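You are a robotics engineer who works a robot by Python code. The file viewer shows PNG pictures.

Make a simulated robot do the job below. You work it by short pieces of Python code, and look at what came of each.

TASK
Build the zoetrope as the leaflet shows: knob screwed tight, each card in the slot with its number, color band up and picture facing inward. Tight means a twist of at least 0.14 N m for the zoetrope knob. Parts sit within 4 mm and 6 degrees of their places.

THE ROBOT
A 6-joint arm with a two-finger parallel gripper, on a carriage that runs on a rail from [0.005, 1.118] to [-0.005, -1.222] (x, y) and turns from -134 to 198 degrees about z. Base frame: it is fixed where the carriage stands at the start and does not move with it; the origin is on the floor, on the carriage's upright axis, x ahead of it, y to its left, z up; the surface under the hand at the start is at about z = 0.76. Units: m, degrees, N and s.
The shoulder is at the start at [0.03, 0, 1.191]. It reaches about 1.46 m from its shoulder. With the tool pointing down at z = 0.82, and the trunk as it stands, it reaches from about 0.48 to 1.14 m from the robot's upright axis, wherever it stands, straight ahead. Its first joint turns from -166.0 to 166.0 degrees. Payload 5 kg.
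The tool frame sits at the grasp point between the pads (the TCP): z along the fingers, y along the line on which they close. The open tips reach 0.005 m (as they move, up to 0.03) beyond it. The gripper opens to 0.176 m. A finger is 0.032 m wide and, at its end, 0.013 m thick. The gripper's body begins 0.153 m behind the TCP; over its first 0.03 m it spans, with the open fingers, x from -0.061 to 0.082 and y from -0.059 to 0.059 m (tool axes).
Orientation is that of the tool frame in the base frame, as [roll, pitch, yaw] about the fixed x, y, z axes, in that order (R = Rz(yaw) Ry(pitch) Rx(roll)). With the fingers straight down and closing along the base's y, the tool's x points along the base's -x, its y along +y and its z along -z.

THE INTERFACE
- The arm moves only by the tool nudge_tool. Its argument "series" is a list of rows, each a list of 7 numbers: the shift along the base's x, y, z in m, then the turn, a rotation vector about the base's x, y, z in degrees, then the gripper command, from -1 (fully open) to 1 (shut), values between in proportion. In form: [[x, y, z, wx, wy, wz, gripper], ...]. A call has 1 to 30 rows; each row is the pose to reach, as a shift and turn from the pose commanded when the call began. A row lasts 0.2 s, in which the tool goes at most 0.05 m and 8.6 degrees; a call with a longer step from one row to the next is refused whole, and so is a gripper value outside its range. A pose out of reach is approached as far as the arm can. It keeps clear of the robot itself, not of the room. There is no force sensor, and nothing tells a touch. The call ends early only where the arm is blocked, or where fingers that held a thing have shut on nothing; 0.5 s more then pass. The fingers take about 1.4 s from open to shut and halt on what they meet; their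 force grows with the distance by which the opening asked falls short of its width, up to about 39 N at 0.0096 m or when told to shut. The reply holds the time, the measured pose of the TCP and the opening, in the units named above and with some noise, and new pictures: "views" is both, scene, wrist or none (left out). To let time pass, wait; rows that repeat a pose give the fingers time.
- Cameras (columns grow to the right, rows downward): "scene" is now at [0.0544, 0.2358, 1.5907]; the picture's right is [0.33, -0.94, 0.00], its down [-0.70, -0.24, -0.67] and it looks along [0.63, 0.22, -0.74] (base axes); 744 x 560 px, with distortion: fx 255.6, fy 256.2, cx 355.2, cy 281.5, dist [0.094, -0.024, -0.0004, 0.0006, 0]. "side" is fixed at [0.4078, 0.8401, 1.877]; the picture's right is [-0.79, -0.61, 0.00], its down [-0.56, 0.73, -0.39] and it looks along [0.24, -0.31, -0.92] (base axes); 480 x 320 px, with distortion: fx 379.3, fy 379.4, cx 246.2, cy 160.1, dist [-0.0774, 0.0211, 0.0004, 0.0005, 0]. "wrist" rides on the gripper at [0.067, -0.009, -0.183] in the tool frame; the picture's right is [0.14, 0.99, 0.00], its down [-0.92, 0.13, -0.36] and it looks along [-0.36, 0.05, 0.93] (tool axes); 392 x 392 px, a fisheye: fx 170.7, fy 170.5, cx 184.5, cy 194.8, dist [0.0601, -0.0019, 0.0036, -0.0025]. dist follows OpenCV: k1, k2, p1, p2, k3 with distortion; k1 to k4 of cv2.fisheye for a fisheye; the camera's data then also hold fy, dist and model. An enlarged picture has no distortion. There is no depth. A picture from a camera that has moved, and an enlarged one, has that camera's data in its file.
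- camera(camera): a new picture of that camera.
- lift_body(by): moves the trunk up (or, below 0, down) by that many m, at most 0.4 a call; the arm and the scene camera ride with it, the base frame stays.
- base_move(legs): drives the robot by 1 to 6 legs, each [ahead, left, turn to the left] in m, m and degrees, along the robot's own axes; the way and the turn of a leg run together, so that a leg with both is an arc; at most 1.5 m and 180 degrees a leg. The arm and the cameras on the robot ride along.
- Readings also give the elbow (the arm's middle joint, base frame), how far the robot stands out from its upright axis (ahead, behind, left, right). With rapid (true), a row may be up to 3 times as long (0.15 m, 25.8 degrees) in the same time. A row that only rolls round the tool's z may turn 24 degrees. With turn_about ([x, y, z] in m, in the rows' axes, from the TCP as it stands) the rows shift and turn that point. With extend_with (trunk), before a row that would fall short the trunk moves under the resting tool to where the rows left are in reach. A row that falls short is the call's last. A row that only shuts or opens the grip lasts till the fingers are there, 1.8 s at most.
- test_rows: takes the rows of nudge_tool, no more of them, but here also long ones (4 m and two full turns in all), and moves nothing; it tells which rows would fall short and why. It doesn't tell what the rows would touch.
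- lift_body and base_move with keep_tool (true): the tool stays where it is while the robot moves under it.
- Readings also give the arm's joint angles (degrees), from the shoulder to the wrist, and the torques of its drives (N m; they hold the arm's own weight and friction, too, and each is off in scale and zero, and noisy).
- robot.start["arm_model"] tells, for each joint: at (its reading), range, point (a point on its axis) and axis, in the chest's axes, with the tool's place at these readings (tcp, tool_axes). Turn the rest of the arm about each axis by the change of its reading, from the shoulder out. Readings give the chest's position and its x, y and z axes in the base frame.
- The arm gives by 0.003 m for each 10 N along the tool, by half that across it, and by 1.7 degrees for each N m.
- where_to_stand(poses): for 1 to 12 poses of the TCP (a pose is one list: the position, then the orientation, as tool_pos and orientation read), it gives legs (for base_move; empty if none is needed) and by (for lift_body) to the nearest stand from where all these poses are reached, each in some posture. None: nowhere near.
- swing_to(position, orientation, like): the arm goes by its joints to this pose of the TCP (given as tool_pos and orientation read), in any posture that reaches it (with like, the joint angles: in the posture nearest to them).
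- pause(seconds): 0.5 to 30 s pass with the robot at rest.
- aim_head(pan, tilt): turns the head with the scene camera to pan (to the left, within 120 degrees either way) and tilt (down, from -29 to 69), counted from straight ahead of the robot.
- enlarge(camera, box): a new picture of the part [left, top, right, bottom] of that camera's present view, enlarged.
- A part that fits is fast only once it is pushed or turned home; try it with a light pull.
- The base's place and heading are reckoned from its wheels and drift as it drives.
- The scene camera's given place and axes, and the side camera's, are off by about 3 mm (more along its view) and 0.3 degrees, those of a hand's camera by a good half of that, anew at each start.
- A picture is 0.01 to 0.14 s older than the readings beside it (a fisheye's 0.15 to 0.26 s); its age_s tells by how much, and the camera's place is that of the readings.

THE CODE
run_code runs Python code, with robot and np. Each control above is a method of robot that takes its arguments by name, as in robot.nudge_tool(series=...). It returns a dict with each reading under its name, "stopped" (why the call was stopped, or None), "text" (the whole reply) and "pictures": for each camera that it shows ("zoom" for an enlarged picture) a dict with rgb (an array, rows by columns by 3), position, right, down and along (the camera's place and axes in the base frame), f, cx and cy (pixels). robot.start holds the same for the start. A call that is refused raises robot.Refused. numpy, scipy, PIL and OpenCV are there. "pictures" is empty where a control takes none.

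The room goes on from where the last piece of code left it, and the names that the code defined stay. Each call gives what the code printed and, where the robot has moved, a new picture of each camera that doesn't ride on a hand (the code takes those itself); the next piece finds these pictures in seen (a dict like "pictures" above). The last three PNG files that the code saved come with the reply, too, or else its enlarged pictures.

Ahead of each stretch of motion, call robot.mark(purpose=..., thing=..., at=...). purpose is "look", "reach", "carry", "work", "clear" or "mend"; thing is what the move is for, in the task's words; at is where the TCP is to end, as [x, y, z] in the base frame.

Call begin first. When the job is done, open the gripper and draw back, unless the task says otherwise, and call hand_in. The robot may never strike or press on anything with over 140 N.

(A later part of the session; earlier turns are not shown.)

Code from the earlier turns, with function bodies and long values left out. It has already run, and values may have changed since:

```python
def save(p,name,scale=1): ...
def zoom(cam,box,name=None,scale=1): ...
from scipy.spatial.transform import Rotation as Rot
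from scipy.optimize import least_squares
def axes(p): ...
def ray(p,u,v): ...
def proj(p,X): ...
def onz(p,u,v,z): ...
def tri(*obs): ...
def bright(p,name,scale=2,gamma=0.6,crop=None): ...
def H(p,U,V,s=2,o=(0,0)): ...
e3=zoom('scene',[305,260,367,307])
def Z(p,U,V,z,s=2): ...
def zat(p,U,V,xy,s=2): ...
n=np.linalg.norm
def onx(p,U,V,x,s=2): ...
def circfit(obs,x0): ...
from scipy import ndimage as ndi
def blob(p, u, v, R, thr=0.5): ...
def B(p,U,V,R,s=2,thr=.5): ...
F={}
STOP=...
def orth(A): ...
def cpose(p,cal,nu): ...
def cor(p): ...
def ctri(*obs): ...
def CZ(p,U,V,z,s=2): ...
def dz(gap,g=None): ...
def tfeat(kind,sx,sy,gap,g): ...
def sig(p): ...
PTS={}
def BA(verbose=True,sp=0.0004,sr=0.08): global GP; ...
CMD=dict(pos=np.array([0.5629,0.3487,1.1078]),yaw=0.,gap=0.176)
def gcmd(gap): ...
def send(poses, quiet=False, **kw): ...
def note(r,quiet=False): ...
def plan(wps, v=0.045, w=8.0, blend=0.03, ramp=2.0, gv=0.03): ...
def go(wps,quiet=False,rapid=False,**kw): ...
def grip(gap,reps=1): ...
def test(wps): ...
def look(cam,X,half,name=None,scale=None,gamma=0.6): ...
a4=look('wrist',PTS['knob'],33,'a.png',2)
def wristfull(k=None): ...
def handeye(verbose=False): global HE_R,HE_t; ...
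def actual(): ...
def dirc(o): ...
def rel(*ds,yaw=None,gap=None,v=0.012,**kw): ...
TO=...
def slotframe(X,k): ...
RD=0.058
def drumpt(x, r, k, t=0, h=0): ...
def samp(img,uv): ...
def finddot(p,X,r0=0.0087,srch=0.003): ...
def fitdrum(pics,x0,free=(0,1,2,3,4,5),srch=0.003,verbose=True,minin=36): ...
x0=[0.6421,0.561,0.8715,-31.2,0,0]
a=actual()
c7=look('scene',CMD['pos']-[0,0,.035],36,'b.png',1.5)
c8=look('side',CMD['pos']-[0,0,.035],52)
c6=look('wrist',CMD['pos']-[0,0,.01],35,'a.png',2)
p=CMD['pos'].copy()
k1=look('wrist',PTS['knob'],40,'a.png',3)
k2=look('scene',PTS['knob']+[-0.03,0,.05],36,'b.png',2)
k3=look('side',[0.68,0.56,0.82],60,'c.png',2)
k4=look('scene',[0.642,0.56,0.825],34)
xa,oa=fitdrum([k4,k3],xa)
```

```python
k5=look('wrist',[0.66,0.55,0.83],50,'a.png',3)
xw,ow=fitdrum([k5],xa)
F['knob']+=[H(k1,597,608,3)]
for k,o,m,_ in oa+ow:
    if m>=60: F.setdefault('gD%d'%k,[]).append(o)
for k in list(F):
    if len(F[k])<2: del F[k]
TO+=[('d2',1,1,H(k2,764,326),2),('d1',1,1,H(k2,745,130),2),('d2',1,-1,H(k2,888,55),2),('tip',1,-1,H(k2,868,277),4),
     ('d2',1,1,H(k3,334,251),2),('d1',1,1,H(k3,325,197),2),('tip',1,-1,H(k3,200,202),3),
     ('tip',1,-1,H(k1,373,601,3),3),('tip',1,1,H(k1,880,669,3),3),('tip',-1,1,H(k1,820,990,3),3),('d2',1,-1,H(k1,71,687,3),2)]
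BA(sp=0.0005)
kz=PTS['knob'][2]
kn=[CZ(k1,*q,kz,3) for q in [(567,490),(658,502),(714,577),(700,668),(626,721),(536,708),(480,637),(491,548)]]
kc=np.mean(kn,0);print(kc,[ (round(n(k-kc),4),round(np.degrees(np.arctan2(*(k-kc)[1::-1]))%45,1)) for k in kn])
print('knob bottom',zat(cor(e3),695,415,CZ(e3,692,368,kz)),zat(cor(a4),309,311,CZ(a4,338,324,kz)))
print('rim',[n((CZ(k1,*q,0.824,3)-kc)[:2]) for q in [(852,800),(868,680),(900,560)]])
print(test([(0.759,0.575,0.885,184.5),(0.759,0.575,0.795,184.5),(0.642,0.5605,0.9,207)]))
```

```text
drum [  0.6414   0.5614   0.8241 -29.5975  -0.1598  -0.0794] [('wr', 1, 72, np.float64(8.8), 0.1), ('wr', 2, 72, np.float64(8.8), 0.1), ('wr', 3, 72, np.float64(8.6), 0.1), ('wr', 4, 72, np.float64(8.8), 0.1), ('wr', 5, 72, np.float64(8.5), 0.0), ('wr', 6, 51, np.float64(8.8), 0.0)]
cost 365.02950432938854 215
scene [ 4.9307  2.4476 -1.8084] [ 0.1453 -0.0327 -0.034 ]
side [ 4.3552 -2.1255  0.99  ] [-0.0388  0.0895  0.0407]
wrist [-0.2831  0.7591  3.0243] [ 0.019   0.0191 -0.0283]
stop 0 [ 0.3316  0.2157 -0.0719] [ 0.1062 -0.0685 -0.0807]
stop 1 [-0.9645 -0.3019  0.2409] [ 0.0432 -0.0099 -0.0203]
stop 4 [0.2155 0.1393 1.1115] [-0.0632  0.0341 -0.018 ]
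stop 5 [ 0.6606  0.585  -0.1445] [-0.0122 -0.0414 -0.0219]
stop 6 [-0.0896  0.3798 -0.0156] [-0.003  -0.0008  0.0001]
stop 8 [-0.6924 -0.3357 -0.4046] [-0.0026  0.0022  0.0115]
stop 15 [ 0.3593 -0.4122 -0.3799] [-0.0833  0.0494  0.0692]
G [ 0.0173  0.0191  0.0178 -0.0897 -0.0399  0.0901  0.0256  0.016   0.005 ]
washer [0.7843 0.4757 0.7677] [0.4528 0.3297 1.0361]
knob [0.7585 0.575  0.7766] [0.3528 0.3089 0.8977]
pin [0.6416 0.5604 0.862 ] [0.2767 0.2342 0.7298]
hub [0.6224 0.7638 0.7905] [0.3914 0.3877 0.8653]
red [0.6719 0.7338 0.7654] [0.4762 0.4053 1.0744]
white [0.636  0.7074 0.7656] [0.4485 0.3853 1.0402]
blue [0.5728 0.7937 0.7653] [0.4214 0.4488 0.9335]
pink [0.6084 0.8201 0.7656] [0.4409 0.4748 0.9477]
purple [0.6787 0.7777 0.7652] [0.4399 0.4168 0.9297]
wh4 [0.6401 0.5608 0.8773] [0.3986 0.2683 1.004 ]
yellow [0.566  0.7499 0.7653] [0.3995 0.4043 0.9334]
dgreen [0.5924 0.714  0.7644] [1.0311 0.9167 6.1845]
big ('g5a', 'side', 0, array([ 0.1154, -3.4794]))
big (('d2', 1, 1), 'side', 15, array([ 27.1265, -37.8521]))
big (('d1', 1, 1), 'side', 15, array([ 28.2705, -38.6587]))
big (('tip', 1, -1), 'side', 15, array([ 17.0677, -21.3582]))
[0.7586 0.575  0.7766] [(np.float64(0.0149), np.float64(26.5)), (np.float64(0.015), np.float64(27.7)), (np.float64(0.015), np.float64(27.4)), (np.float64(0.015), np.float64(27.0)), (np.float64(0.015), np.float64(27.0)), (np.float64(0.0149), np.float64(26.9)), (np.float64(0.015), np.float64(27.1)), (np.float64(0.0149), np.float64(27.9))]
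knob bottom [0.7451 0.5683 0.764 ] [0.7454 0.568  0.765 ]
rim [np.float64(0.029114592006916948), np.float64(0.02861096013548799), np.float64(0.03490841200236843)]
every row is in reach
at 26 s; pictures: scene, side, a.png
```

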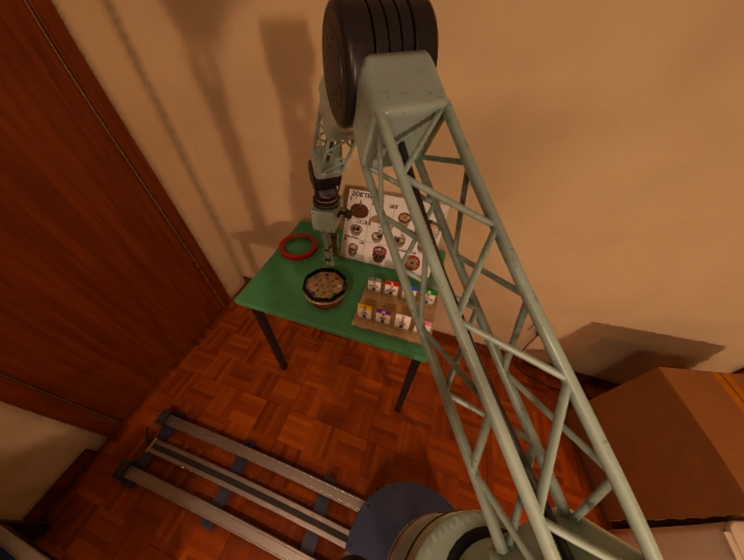

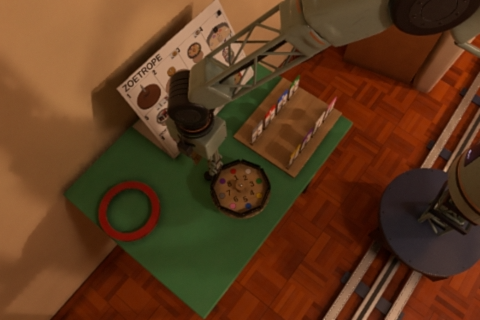

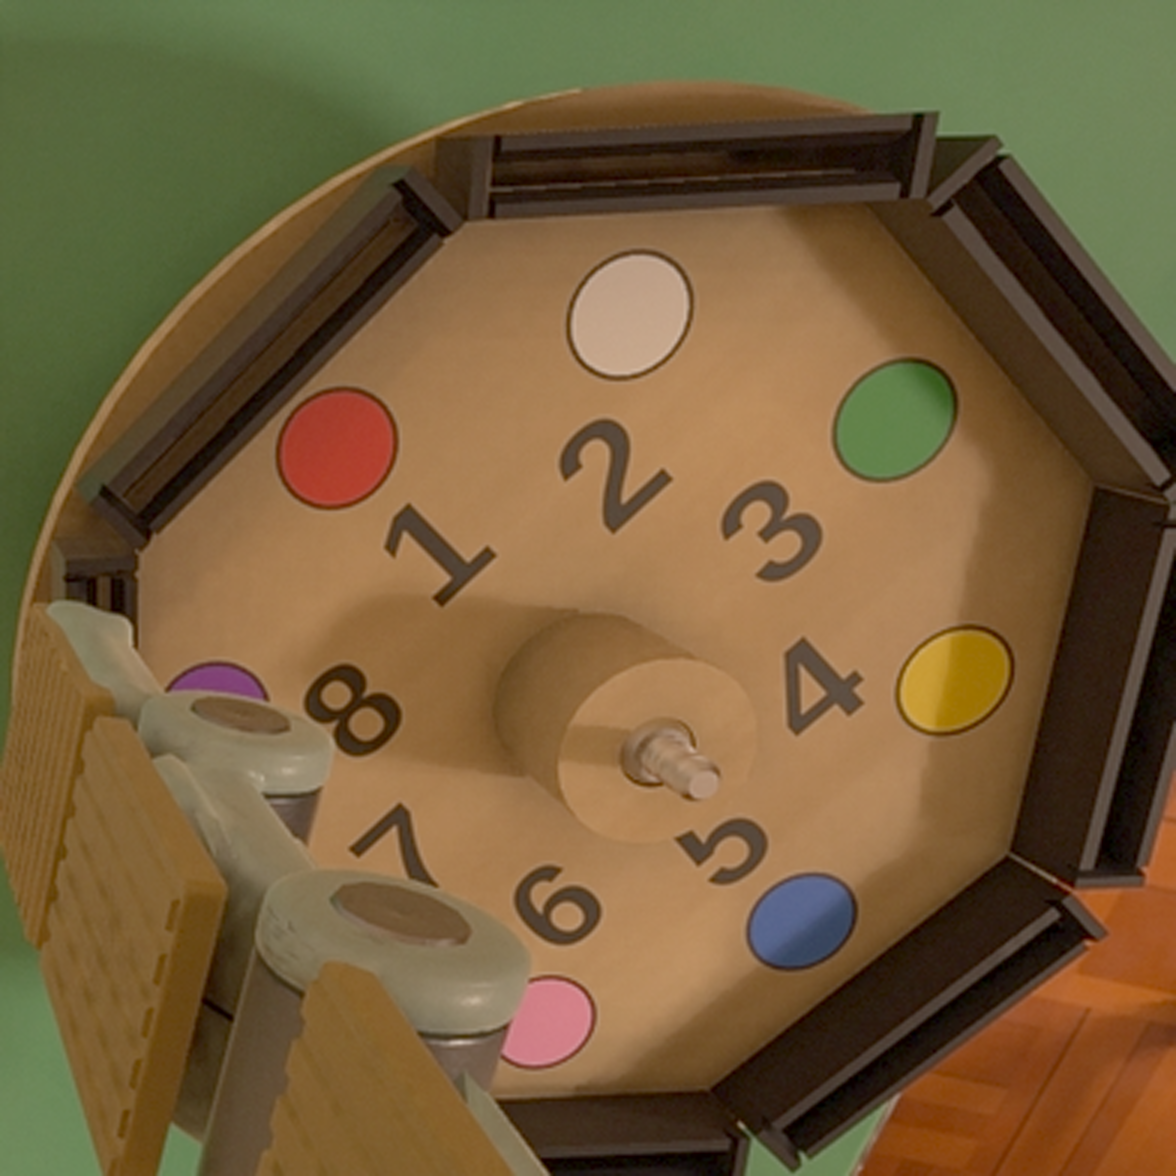

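```python
for i,t in enumerate(TO):
    if t[3][0] is k3: TO[i]=(t[0],-1,*t[2:])
F['pin']+=[H(k5,705,786,3)]
BA(False,sp=0.0005); print(PTS['knob'],PTS['pin'])
p=CMD['pos'].copy()
rows=[[*p,y,0.046] for y in (108,130,153,172)]
rows+=[[0.7592,0.5748,0.880,180,0.046],[0.7592,0.5748,0.868,184.4,0.046],[0.7592,0.5748,0.848,184.4,0.046],[0.7592,0.5748,0.828,184.4,0.044],[0.7592,0.5748,0.816,184.4,0.042]]
r=send(rows); print(actual())
k1=look('wrist',PTS['knob'],40,'a.png',3)
k3=look('side',[0.75,0.57,0.82],45,'c.png',2)
```

```text
[0.7587 0.575  0.7764] [0.6416 0.5604 0.862 ]
[16] t=28.8 cmd [0.7592 0.5748 0.816 ] 184.4 err mm [0.5 0.  0.7] deg [ 0.31 -0.08  0.3 ] gap 0.0425 
    q [-38.2, 60.1, 0.0, 78.9, 0.3, 40.9, -146.6] tq [-3.31, -55.11, 1.79, -15.98, -0.1, 0.07, 0.42] chest [0.0006, -0.0004, 1.19]
[0.7582 0.5749 0.8171]
at 29 s; pictures: scene, side, a.png, c.png
```

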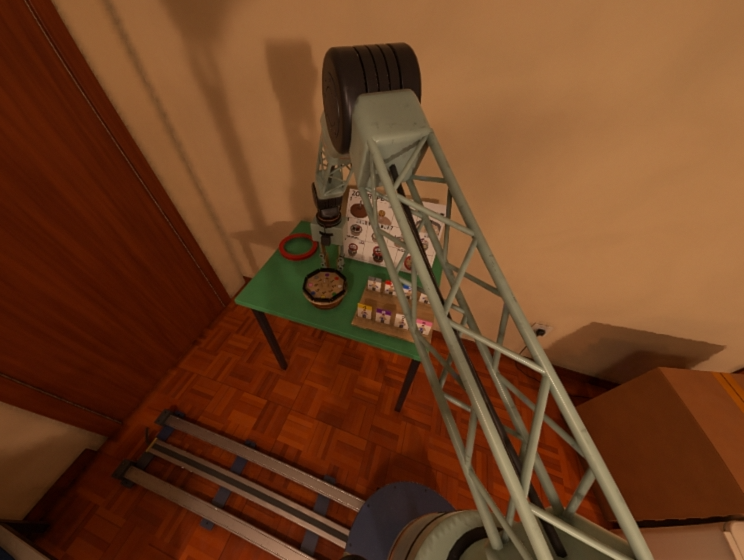

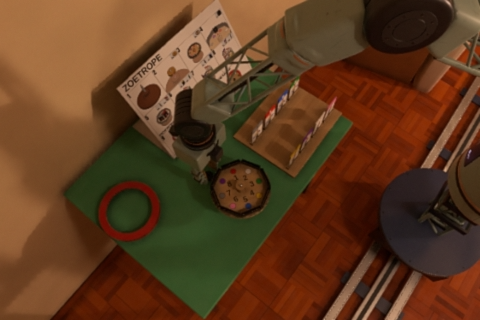

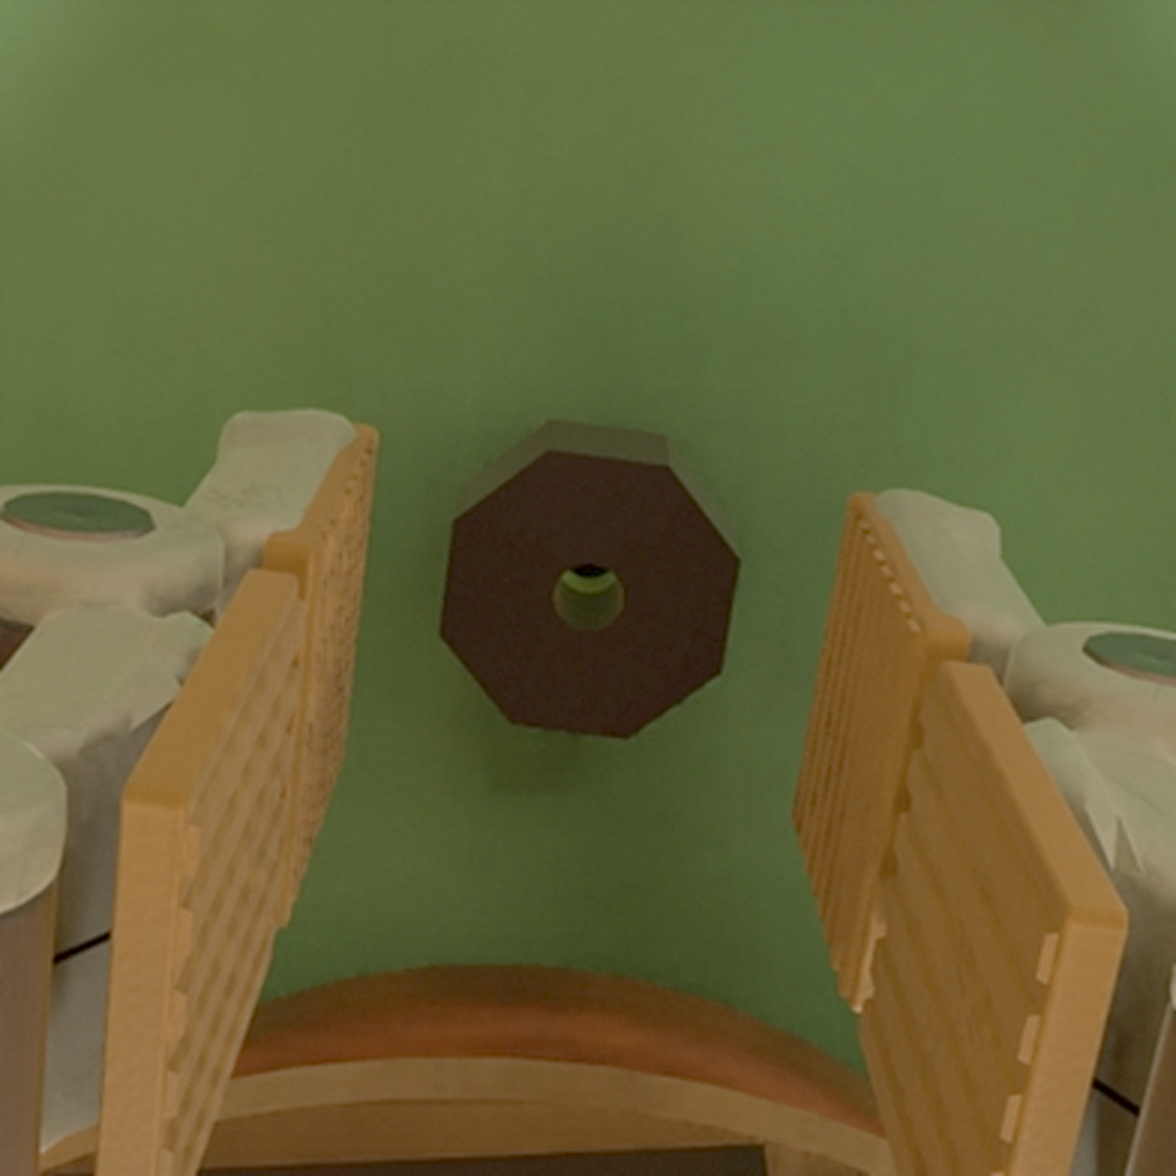

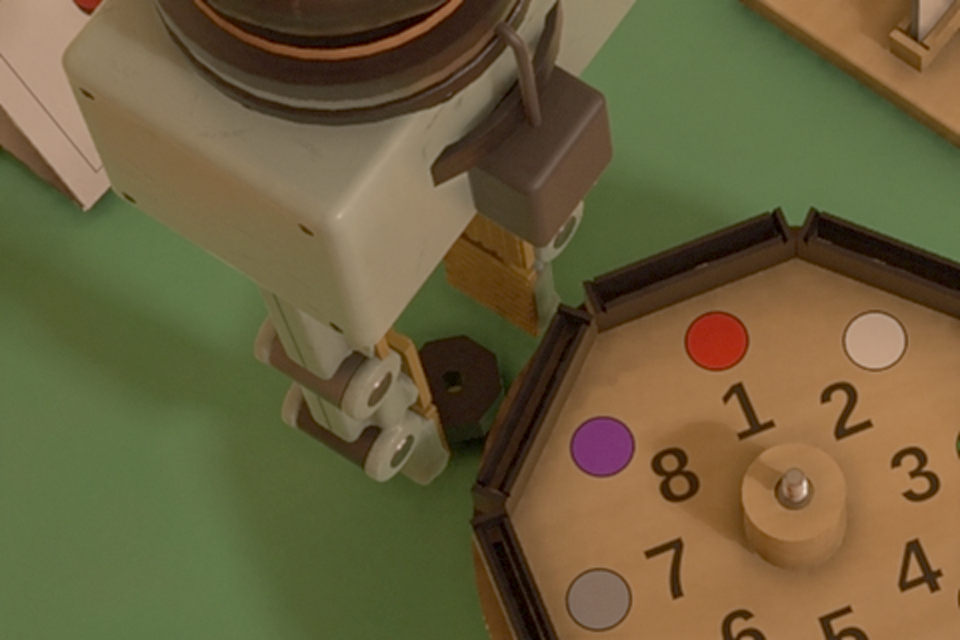

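```python
F['knob']+=[H(k1,589,597.5,3)]
TO+=[('d1',-1,-1,H(k3,378,388),2),('d2',-1,-1,H(k3,401,453),2),('d2',-1,1,H(k3,565,232),2),('tip',-1,1,H(k3,535,335),3),('tip',1,1,H(k3,445,284),3),
     ('tip',1,-1,H(k1,381,427,3),3),('tip',1,1,H(k1,851,491,3),3),('tip',-1,1,H(k1,791,818,3),3),('d2',1,-1,H(k1,78,515,3),2)]
BA(sp=0.0005)
a=actual(); d=PTS['knob']-a; print(a,d)
assert n(d[:2])<0.003
p=CMD['pos']
r=go([(p[0]+d[0],p[1]+d[1],p[2]+d[2]-0.011+0.0295,184.3,0.038,0.012)],ramp=1.2)
r=grip(0.020)
print(actual())
k6=look('wrist',PTS['knob'],33,'a.png',3)
```

```text
cost 47.74770738914597 237
scene [ 4.6062  2.7315 -2.0978] [ 0.1339 -0.0494  0.0043]
side [ 3.8177 -0.8631  1.0307] [-0.0969  0.0614  0.0838]
wrist [-0.1726  0.5729  3.0622] [ 0.0576  0.0481 -0.015 ]
stop 0 [0.3523 0.3521 0.0056] [ 0.0927 -0.0299 -0.0593]
stop 1 [-1.0642 -0.2574  0.3473] [ 0.0411  0.0089 -0.0044]
stop 4 [0.1533 0.2031 0.9288] [-0.0759  0.0423 -0.0201]
stop 5 [ 0.5721  0.6136 -0.2559] [-0.0132 -0.0428 -0.0208]
stop 6 [-0.1679  0.3949 -0.0462] [-0.0032 -0.0014  0.0001]
stop 8 [-0.9134 -0.3578 -0.5361] [-0.0033  0.0098  0.016 ]
stop 15 [ 0.2032 -0.7648 -0.1945] [0.0214 0.0081 0.0418]
stop 16 [ 0.5317 -0.0377 -0.0243] [-0.02    0.004  -0.0054]
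G [ 0.0173  0.0191  0.0178 -0.0895 -0.0397  0.0896  0.026   0.016   0.005 ]
washer [0.7843 0.4757 0.7676] [0.406  0.3037 0.9815]
knob [0.7584 0.5751 0.7764] [0.286  0.2572 0.8034]
pin [0.6414 0.5604 0.862 ] [0.2438 0.2197 0.6764]
hub [0.6221 0.7637 0.7903] [0.3709 0.3663 0.8108]
red [0.6717 0.7338 0.7652] [0.453  0.3824 1.0286]
white [0.6358 0.7074 0.7655] [0.4285 0.3652 0.996 ]
blue [0.5725 0.7936 0.7651] [0.4078 0.4268 0.8761]
pink [0.6082 0.82   0.7653] [0.4226 0.45   0.8895]
purple [0.6785 0.7776 0.7651] [0.4125 0.3928 0.8753]
wh4 [0.64   0.5608 0.8772] [0.3794 0.2575 0.9722]
yellow [0.5658 0.7499 0.7651] [0.3874 0.3858 0.8766]
dgreen [0.5922 0.714  0.7642] [1.047  0.9205 6.2794]
big ('g5a', 'side', 0, array([ 0.0975, -3.3673]))
[0.7587 0.5749 0.8171] [-0.0003  0.0002 -0.0407]
[17] t=30.0 cmd [0.7589 0.575  0.7938] 184.3 err mm [-1.  -0.  -1.3] deg [ 0.31 -0.08  0.4 ] gap 0.0386 
    q [-38.2, 61.6, 0.0, 78.7, 0.2, 39.6, -146.5] tq [-2.58, -55.2, 1.8, -15.9, -0.05, 0.04, 0.26] chest [0.0005, -0.0005, 1.19]
[18] t=31.2 cmd [0.7589 0.575  0.7938] 184.3 err mm [-0.9 -0.1 -1.4] deg [ 0.3   0.02 -0.2 ] gap 0.0276 
    q [-38.2, 61.6, 0.0, 78.8, 0.2, 39.5, -146.0] tq [-2.42, -55.66, 1.79, -15.71, -0.08, 0.07, 0.35] chest [0.0006, -0.0004, 1.19]
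[0.7577 0.5747 0.7928]
at 31 s; pictures: scene, side, a.png
```

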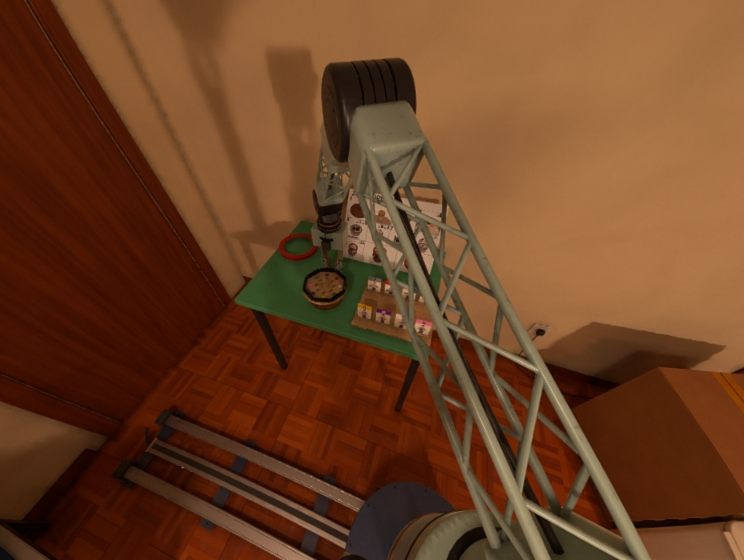

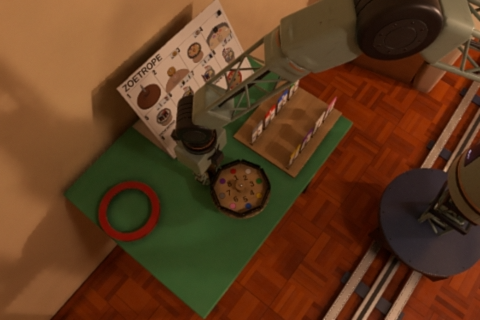

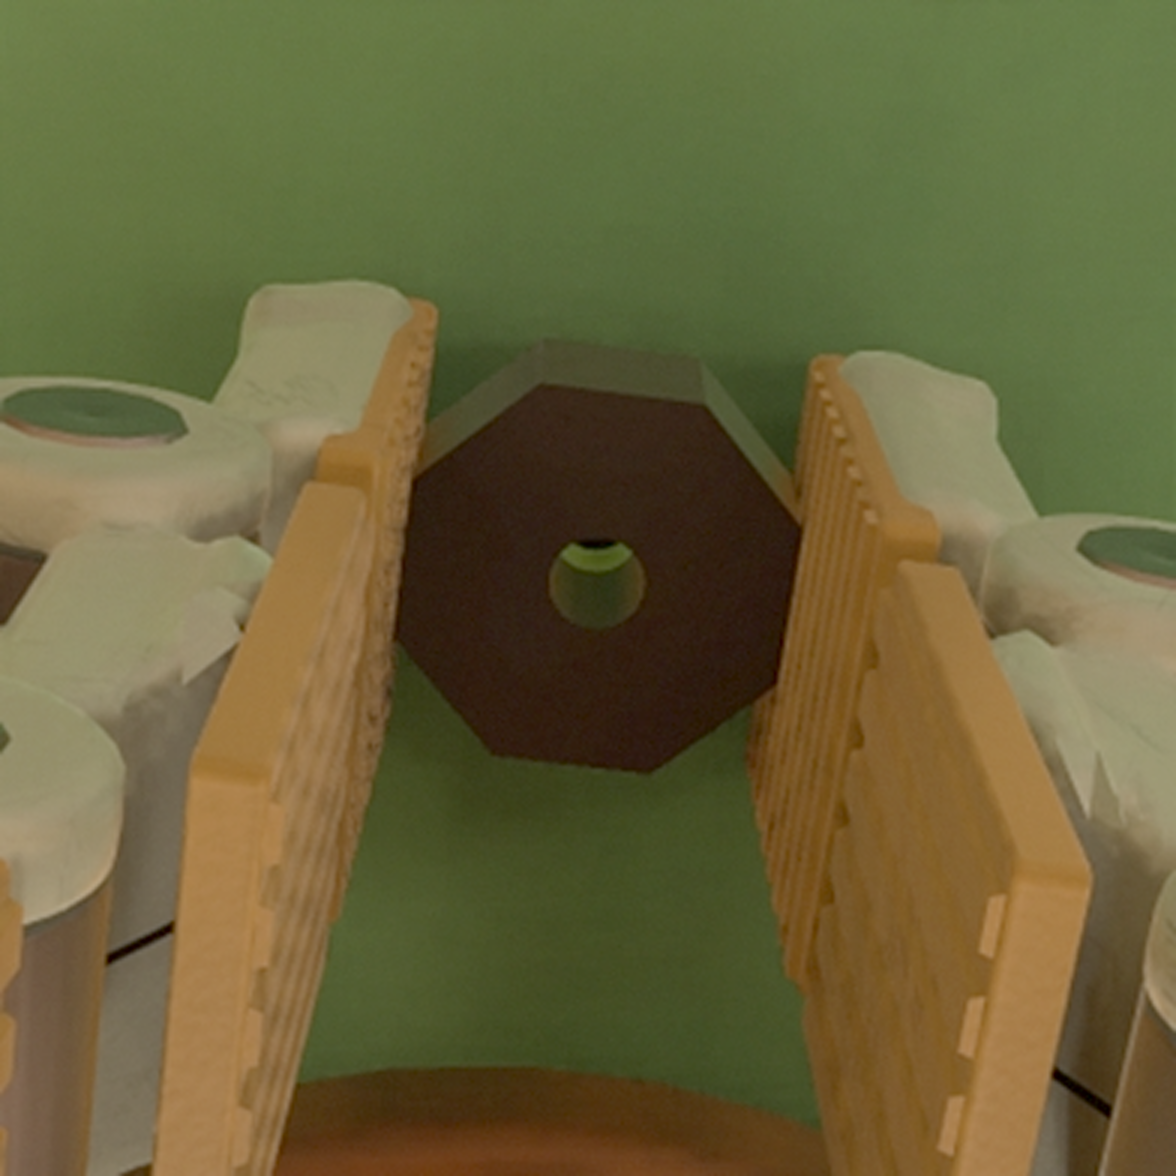

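```python
robot.mark(purpose='carry',thing='zoetrope knob',at=[0.6415,0.5604,0.893])
p=CMD['pos'].copy()
r=go([(p[0]+0.001,p[1],0.89,184.3,0.02,0.03),(0.74,0.573,0.92,190,0.02,0.03),(0.6417,0.5603,0.92,207,0.02,0.03),(0.6417,0.5603,0.900,207,0.02,0.009)])
print(actual())
m1=look('wrist',PTS['pin']-[0,0,.02],62,'a.png',3)
m2=look('scene',PTS['pin']+[0,0,.01],22,'b.png',2,0.5)
m3=look('side',PTS['pin'],40,'c.png',2,0.5)
```

```text
[19] t=33.9 cmd [0.6417 0.5603 0.9   ] 207.0 err mm [-0.6 -0.3  0.6] deg [ 0.13 -0.04  0.  ] gap 0.0276 
    q [-42.5, 48.4, 0.0, 95.7, 0.1, 35.7, -164.5] tq [-2.72, -49.64, 1.7, -14.6, -0.08, 0.1, 0.42] chest [0.0006, -0.0003, 1.19]
[0.6399 0.5588 0.8994]
at 34 s; pictures: scene, side, a.png, b.png, c.png
```

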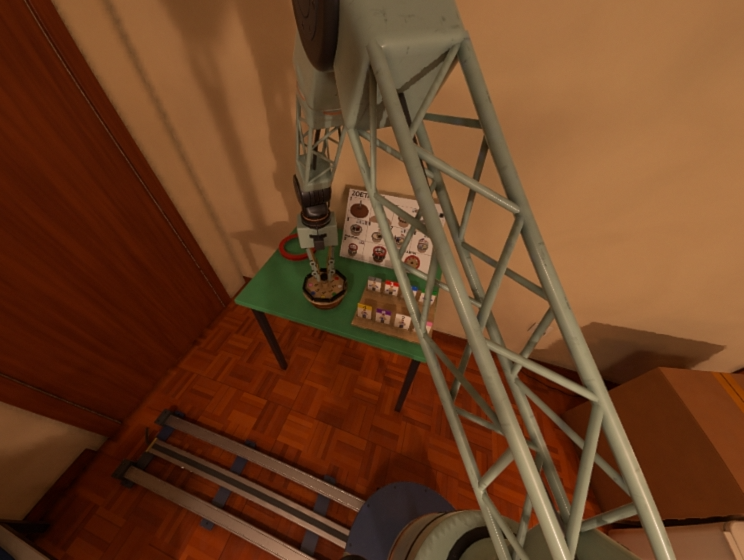

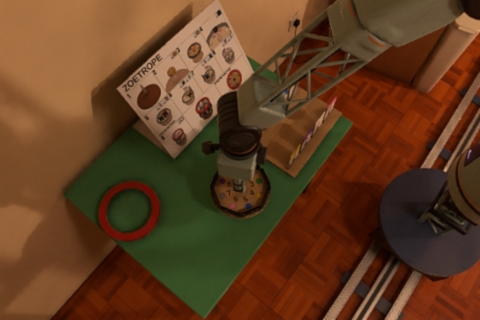

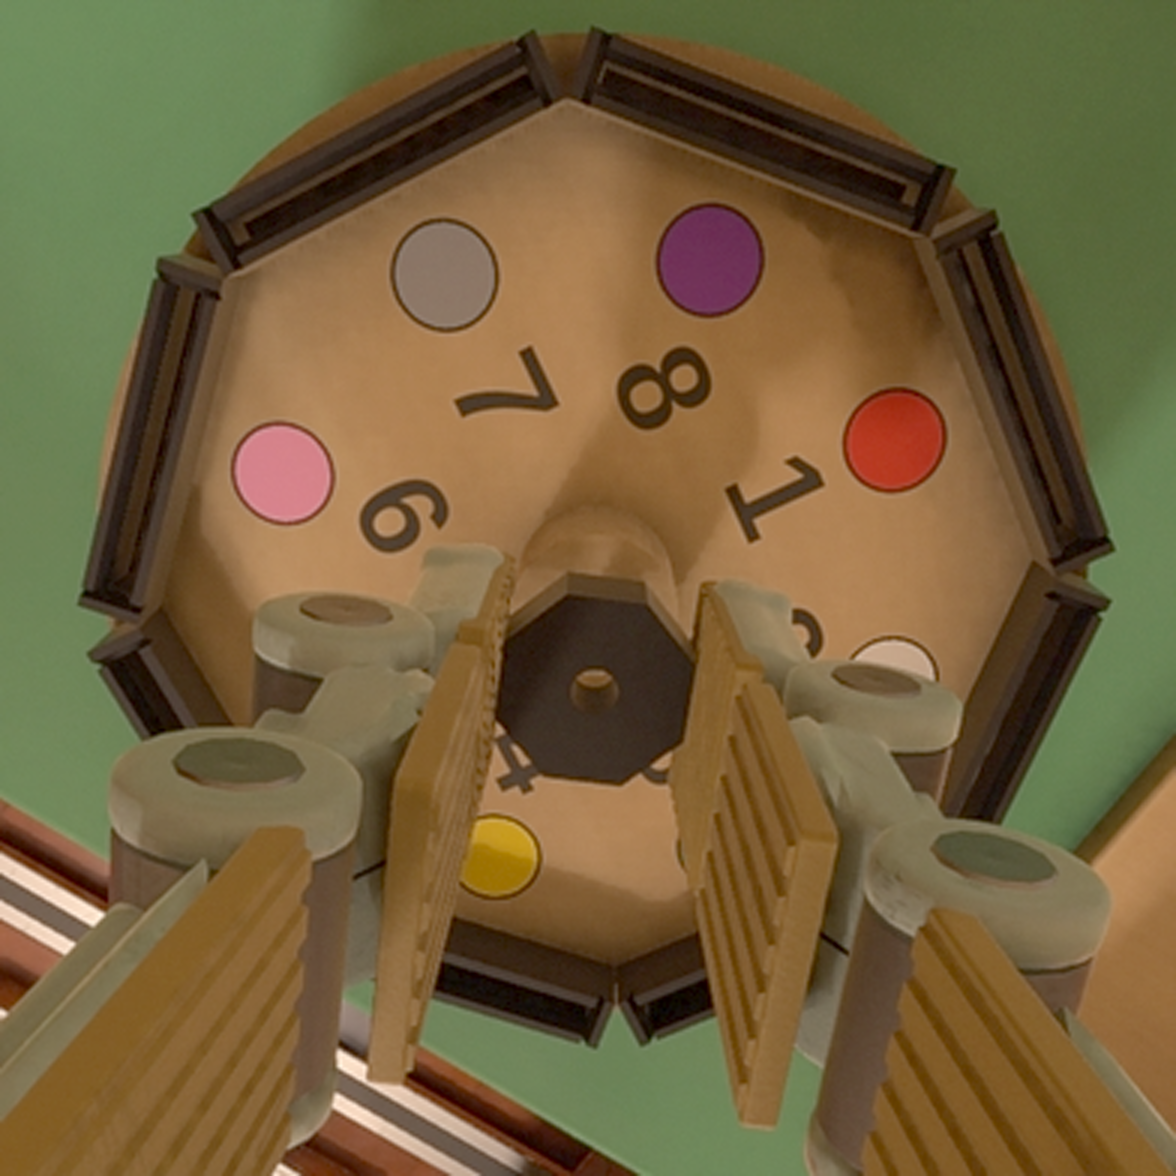

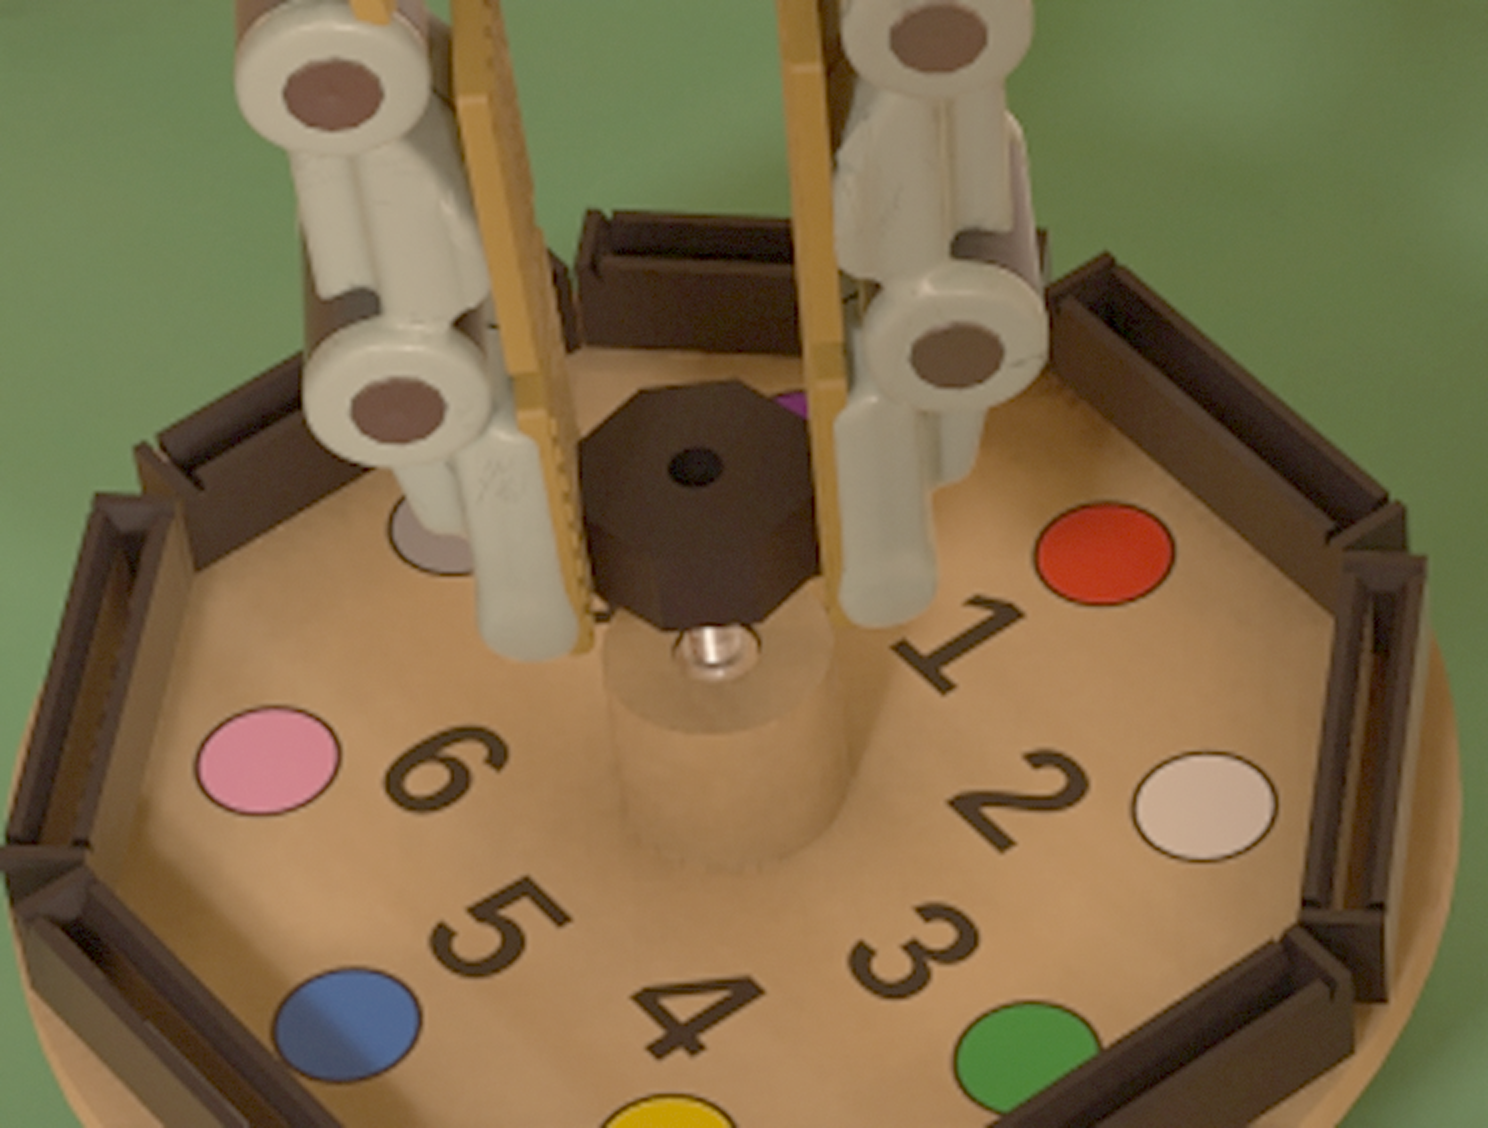

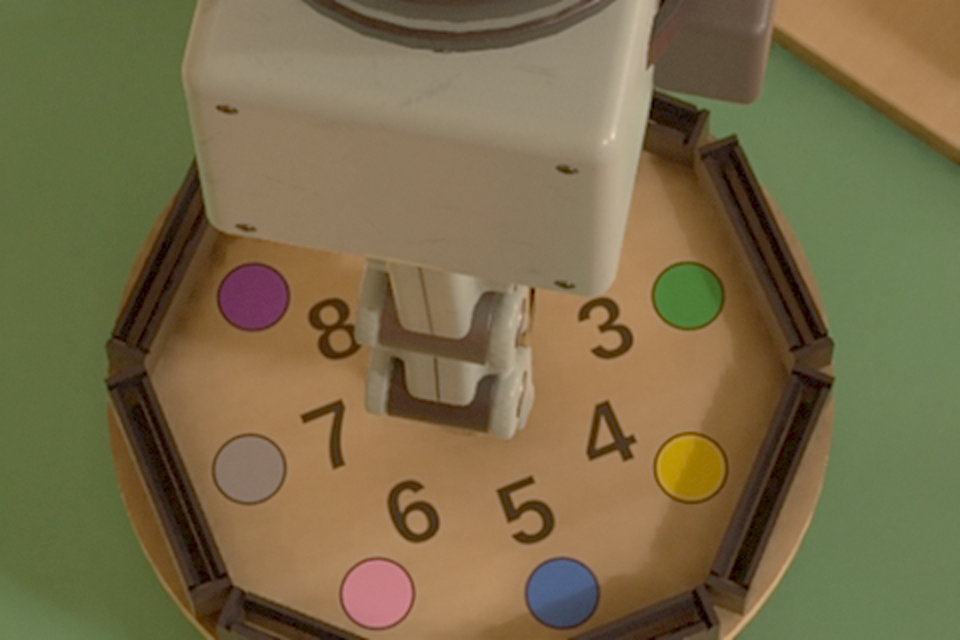

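```python
xa,_=fitdrum([m2,m3],xa)
xw,ow=fitdrum([m1],xa)
for k,o,m,_ in ow:
    if m>=50 and 'gD%d'%k in F: F['gD%d'%k].append(o)
F['kn19']=[H(m1,595,690.5,3),H(m2,695,467)]
TO+=[('d1',-1,-1,H(m2,333,94),1),('d2',-1,-1,H(m2,398,410),1),('d1',-1,1,H(m2,938,37),1),('d2',-1,1,H(m2,957,355),1),
     ('d2',1,-1,H(m1,346,609,3),2),('d2',1,1,H(m1,876,680,3),2),('d1',1,-1,H(m1,239,763,3),2),('d1',1,1,H(m1,994,857,3),2)]
BA(False,sp=0.0006)
print(PTS['kn19'],PTS['pin'],(PTS['pin']-PTS['kn19'])*1000,actual(),np.mean([PTS['gD%d'%k] for k in range(1,9)],0))
s=STOP[19];print('in tool',s['R'].T@(PTS['kn19']-actual()))
print('shoulder',zat(cor(m2),716,650,PTS['pin']))
```

```text
drum [  0.6418   0.5603   0.8243 -29.5197   0.0087  -0.0216] [('sc', 1, 72, np.float64(8.8), 0.1), ('sc', 2, 72, np.float64(8.8), 0.1), ('sc', 3, 51, np.float64(8.6), 0.1), ('sc', 5, 72, np.float64(8.6), 0.1), ('sc', 6, 72, np.float64(8.8), 0.2), ('si', 3, 72, np.float64(8.5), 0.2), ('si', 4, 72, np.float64(8.8), 0.1), ('si', 5, 72, np.float64(8.5), 0.1), ('si', 6, 72, np.float64(8.8), 0.0), ('si', 7, 72, np.float64(8.6), 0.2), ('si', 8, 72, np.float64(8.5), 0.2)]
drum [  0.6414   0.5599   0.8223 -29.6263   0.0765  -0.0975] [('wr', 1, 72, np.float64(8.7), 0.0), ('wr', 4, 54, np.float64(8.7), 0.1), ('wr', 6, 72, np.float64(8.7), 0.1), ('wr', 7, 72, np.float64(8.6), 0.0), ('wr', 8, 72, np.float64(8.6), 0.0)]
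[0.6407 0.5593 0.8824] [0.6414 0.5604 0.8618] [  0.71    1.073 -20.523] [0.6401 0.559  0.9002] [0.6418 0.5603 0.824 ]
in tool [0.0006 0.     0.0178]
shoulder [0.6415 0.5603 0.8489]
at 34 s; pictures: none, as the robot has not moved
```

```python
r=rel((0.0007,0.0008,-0.0015),(0.0007,0.0008,-0.0072),v=0.003,ramp=1)
def knobz(name='b.png',guess=None):
    p=look('scene',PTS['pin']+[0,0,.01],22,name,2,0.5); return p
print(actual())
m2=knobz()
m1=look('wrist',PTS['pin']-[0,0,.02],62,'a.png',3)
```

```text
[20] t=35.0 cmd [0.6424 0.5611 0.8928] 207.0 err mm [-0.3  0.   0.3] deg [-0.05  0.09 -0.1 ] gap 0.0276 
    q [-42.4, 49.0, 0.0, 95.4, 0.1, 35.7, -164.5] tq [-1.81, -50.21, 1.83, -15.59, -0.1, -0.27, 0.3] chest [0.0007, -0.0003, 1.19]
[0.6409 0.5612 0.8935]
at 35 s; pictures: scene, side, b.png, a.png
```

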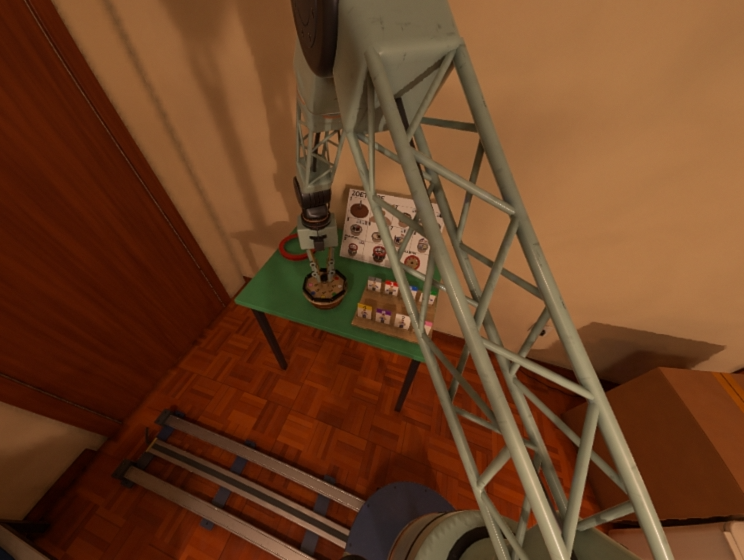

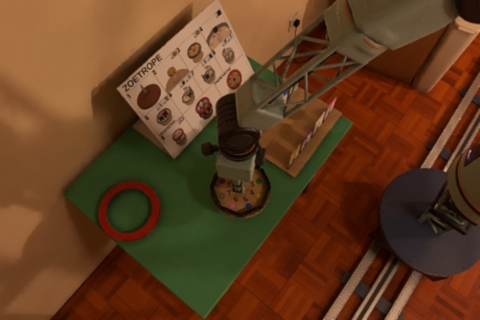

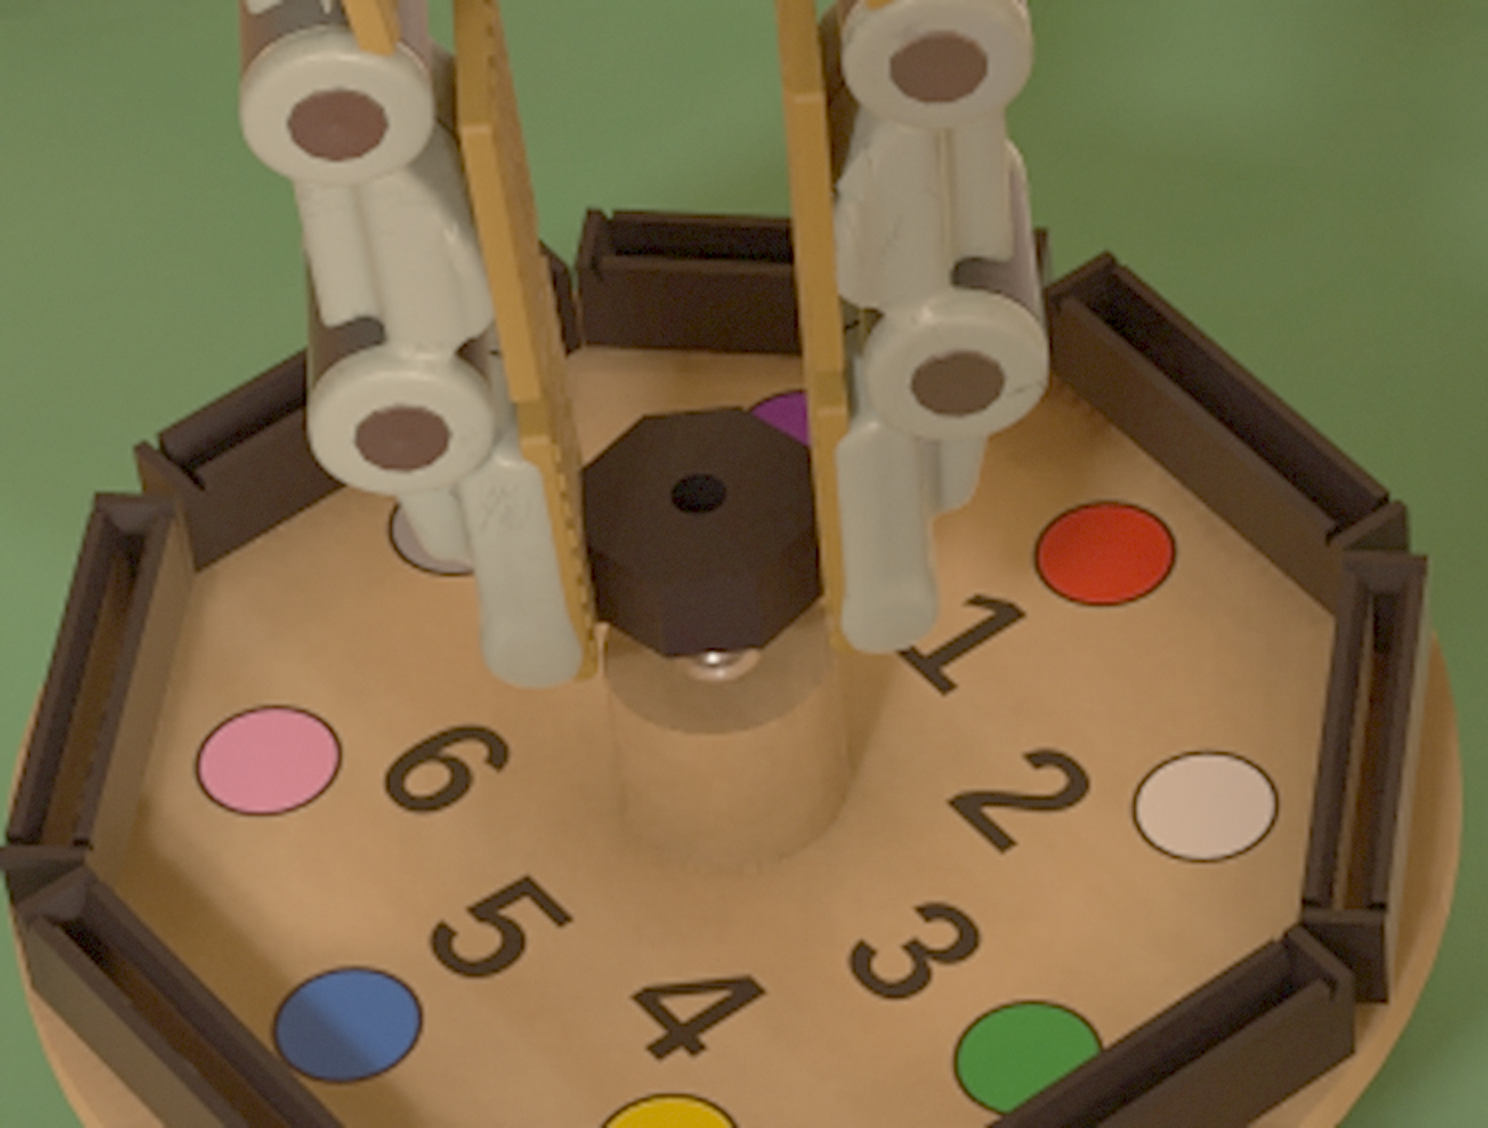

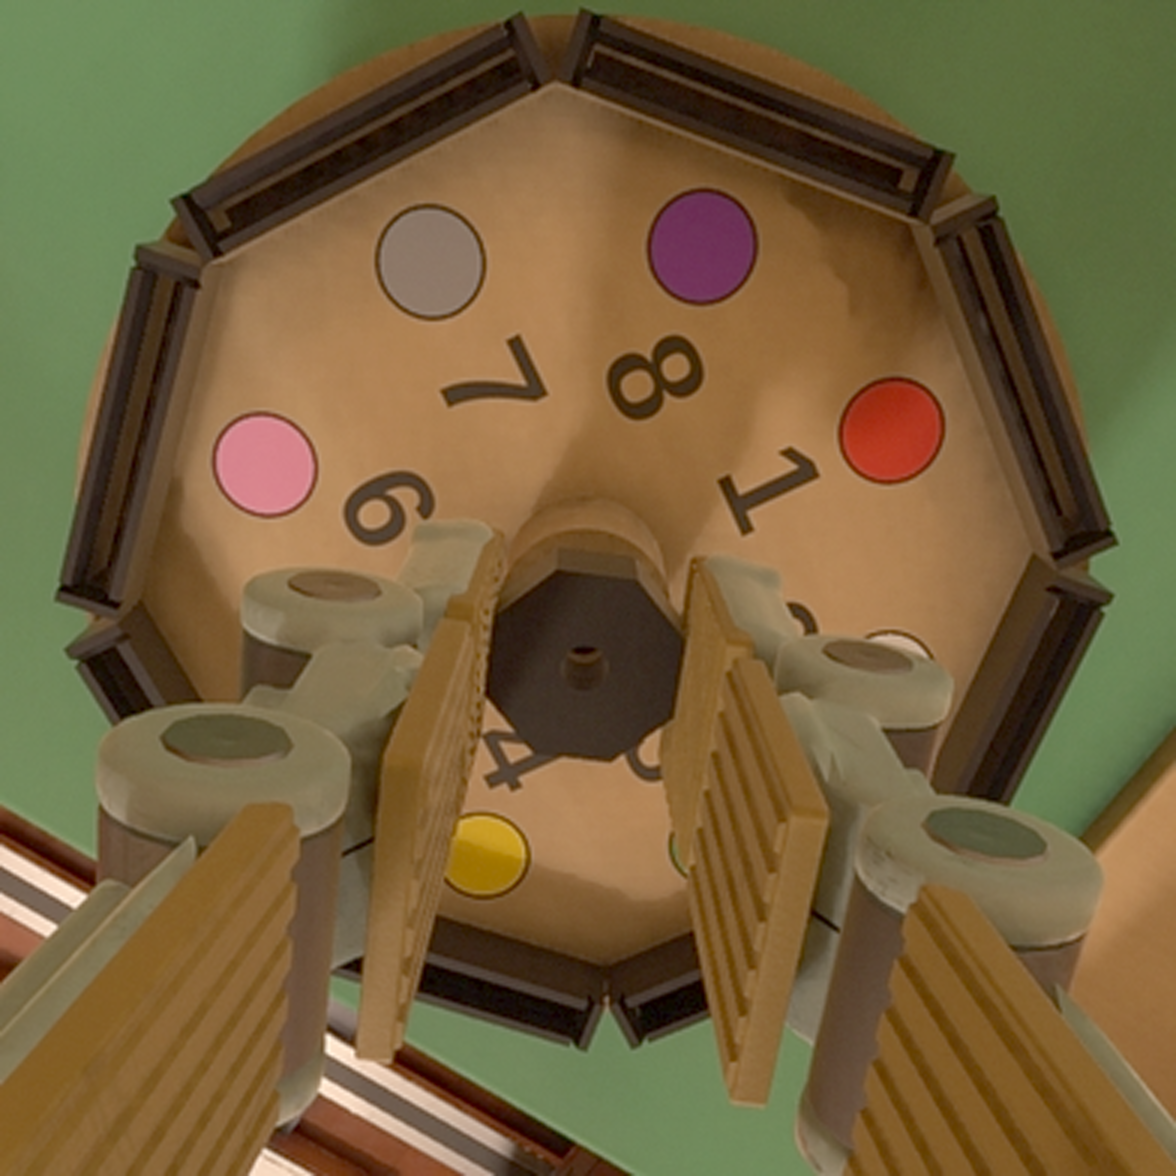

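```python
AX=np.array([0.6416,0.5603])
def knobtop(p,zg):
    c=cor(p); u,v=proj(c,[*AX,zg])[0]
    g=ndi.gaussian_filter(p['rgb'].astype(float).sum(2),4); y0,x0=int(v)-14,int(u)-10
    w=g[y0:y0+29,x0:x0+21]; j,i=np.unravel_index(w.argmin(),w.shape)
    o=blob(p,x0+i,y0+j,22); o=blob(p,o[1],o[2],22)
    return zat(c,o[1],o[2],AX,1),o
print(knobtop(m2,0.876)[0])
robot.mark(purpose='work',thing='zoetrope knob',at=[0.6416,0.5603,0.884])
def turn(dyaw,dp=(0,0,0),w=21,gap=None,quiet=False):
    wp=[(*(CMD['pos']+np.array(dp)),CMD['yaw']+dyaw,CMD['gap'] if gap is None else gap)]
    try: return go(wp,w=w,ramp=1,quiet=quiet)
    except robot.Refused as e:
        print('refused',e); return go(wp,w=w,ramp=1,rapid=True,quiet=quiet)
r=turn(-180,(-0.0005,-0.0005,-0.002))
print(actual())
m2=knobz(); print(knobtop(m2,0.874)[0])
m3=look('side',PTS['pin'],45)
xa,_=fitdrum([m2,m3],xa,verbose=False); print(xa)
```

```text
[0.6417 0.5602 0.8764]
[21] t=37.6 cmd [0.6419 0.5606 0.8908] 27.0 err mm [-1.  -0.3  2. ] deg [ 0.05 -0.09  0.2 ] gap 0.0276 
    q [-42.5, 49.1, 0.0, 95.5, 0.1, 35.3, 15.1] tq [-4.02, -48.34, 1.41, -12.45, -0.02, 0.73, 0.28] chest [0.0006, -0.0004, 1.19]
[0.6408 0.5607 0.8909]
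[0.6415 0.5604 0.8731]
[  0.6417   0.5602   0.824  -29.5387  -0.0321  -0.0106]
at 38 s; pictures: scene, side, b.png
```

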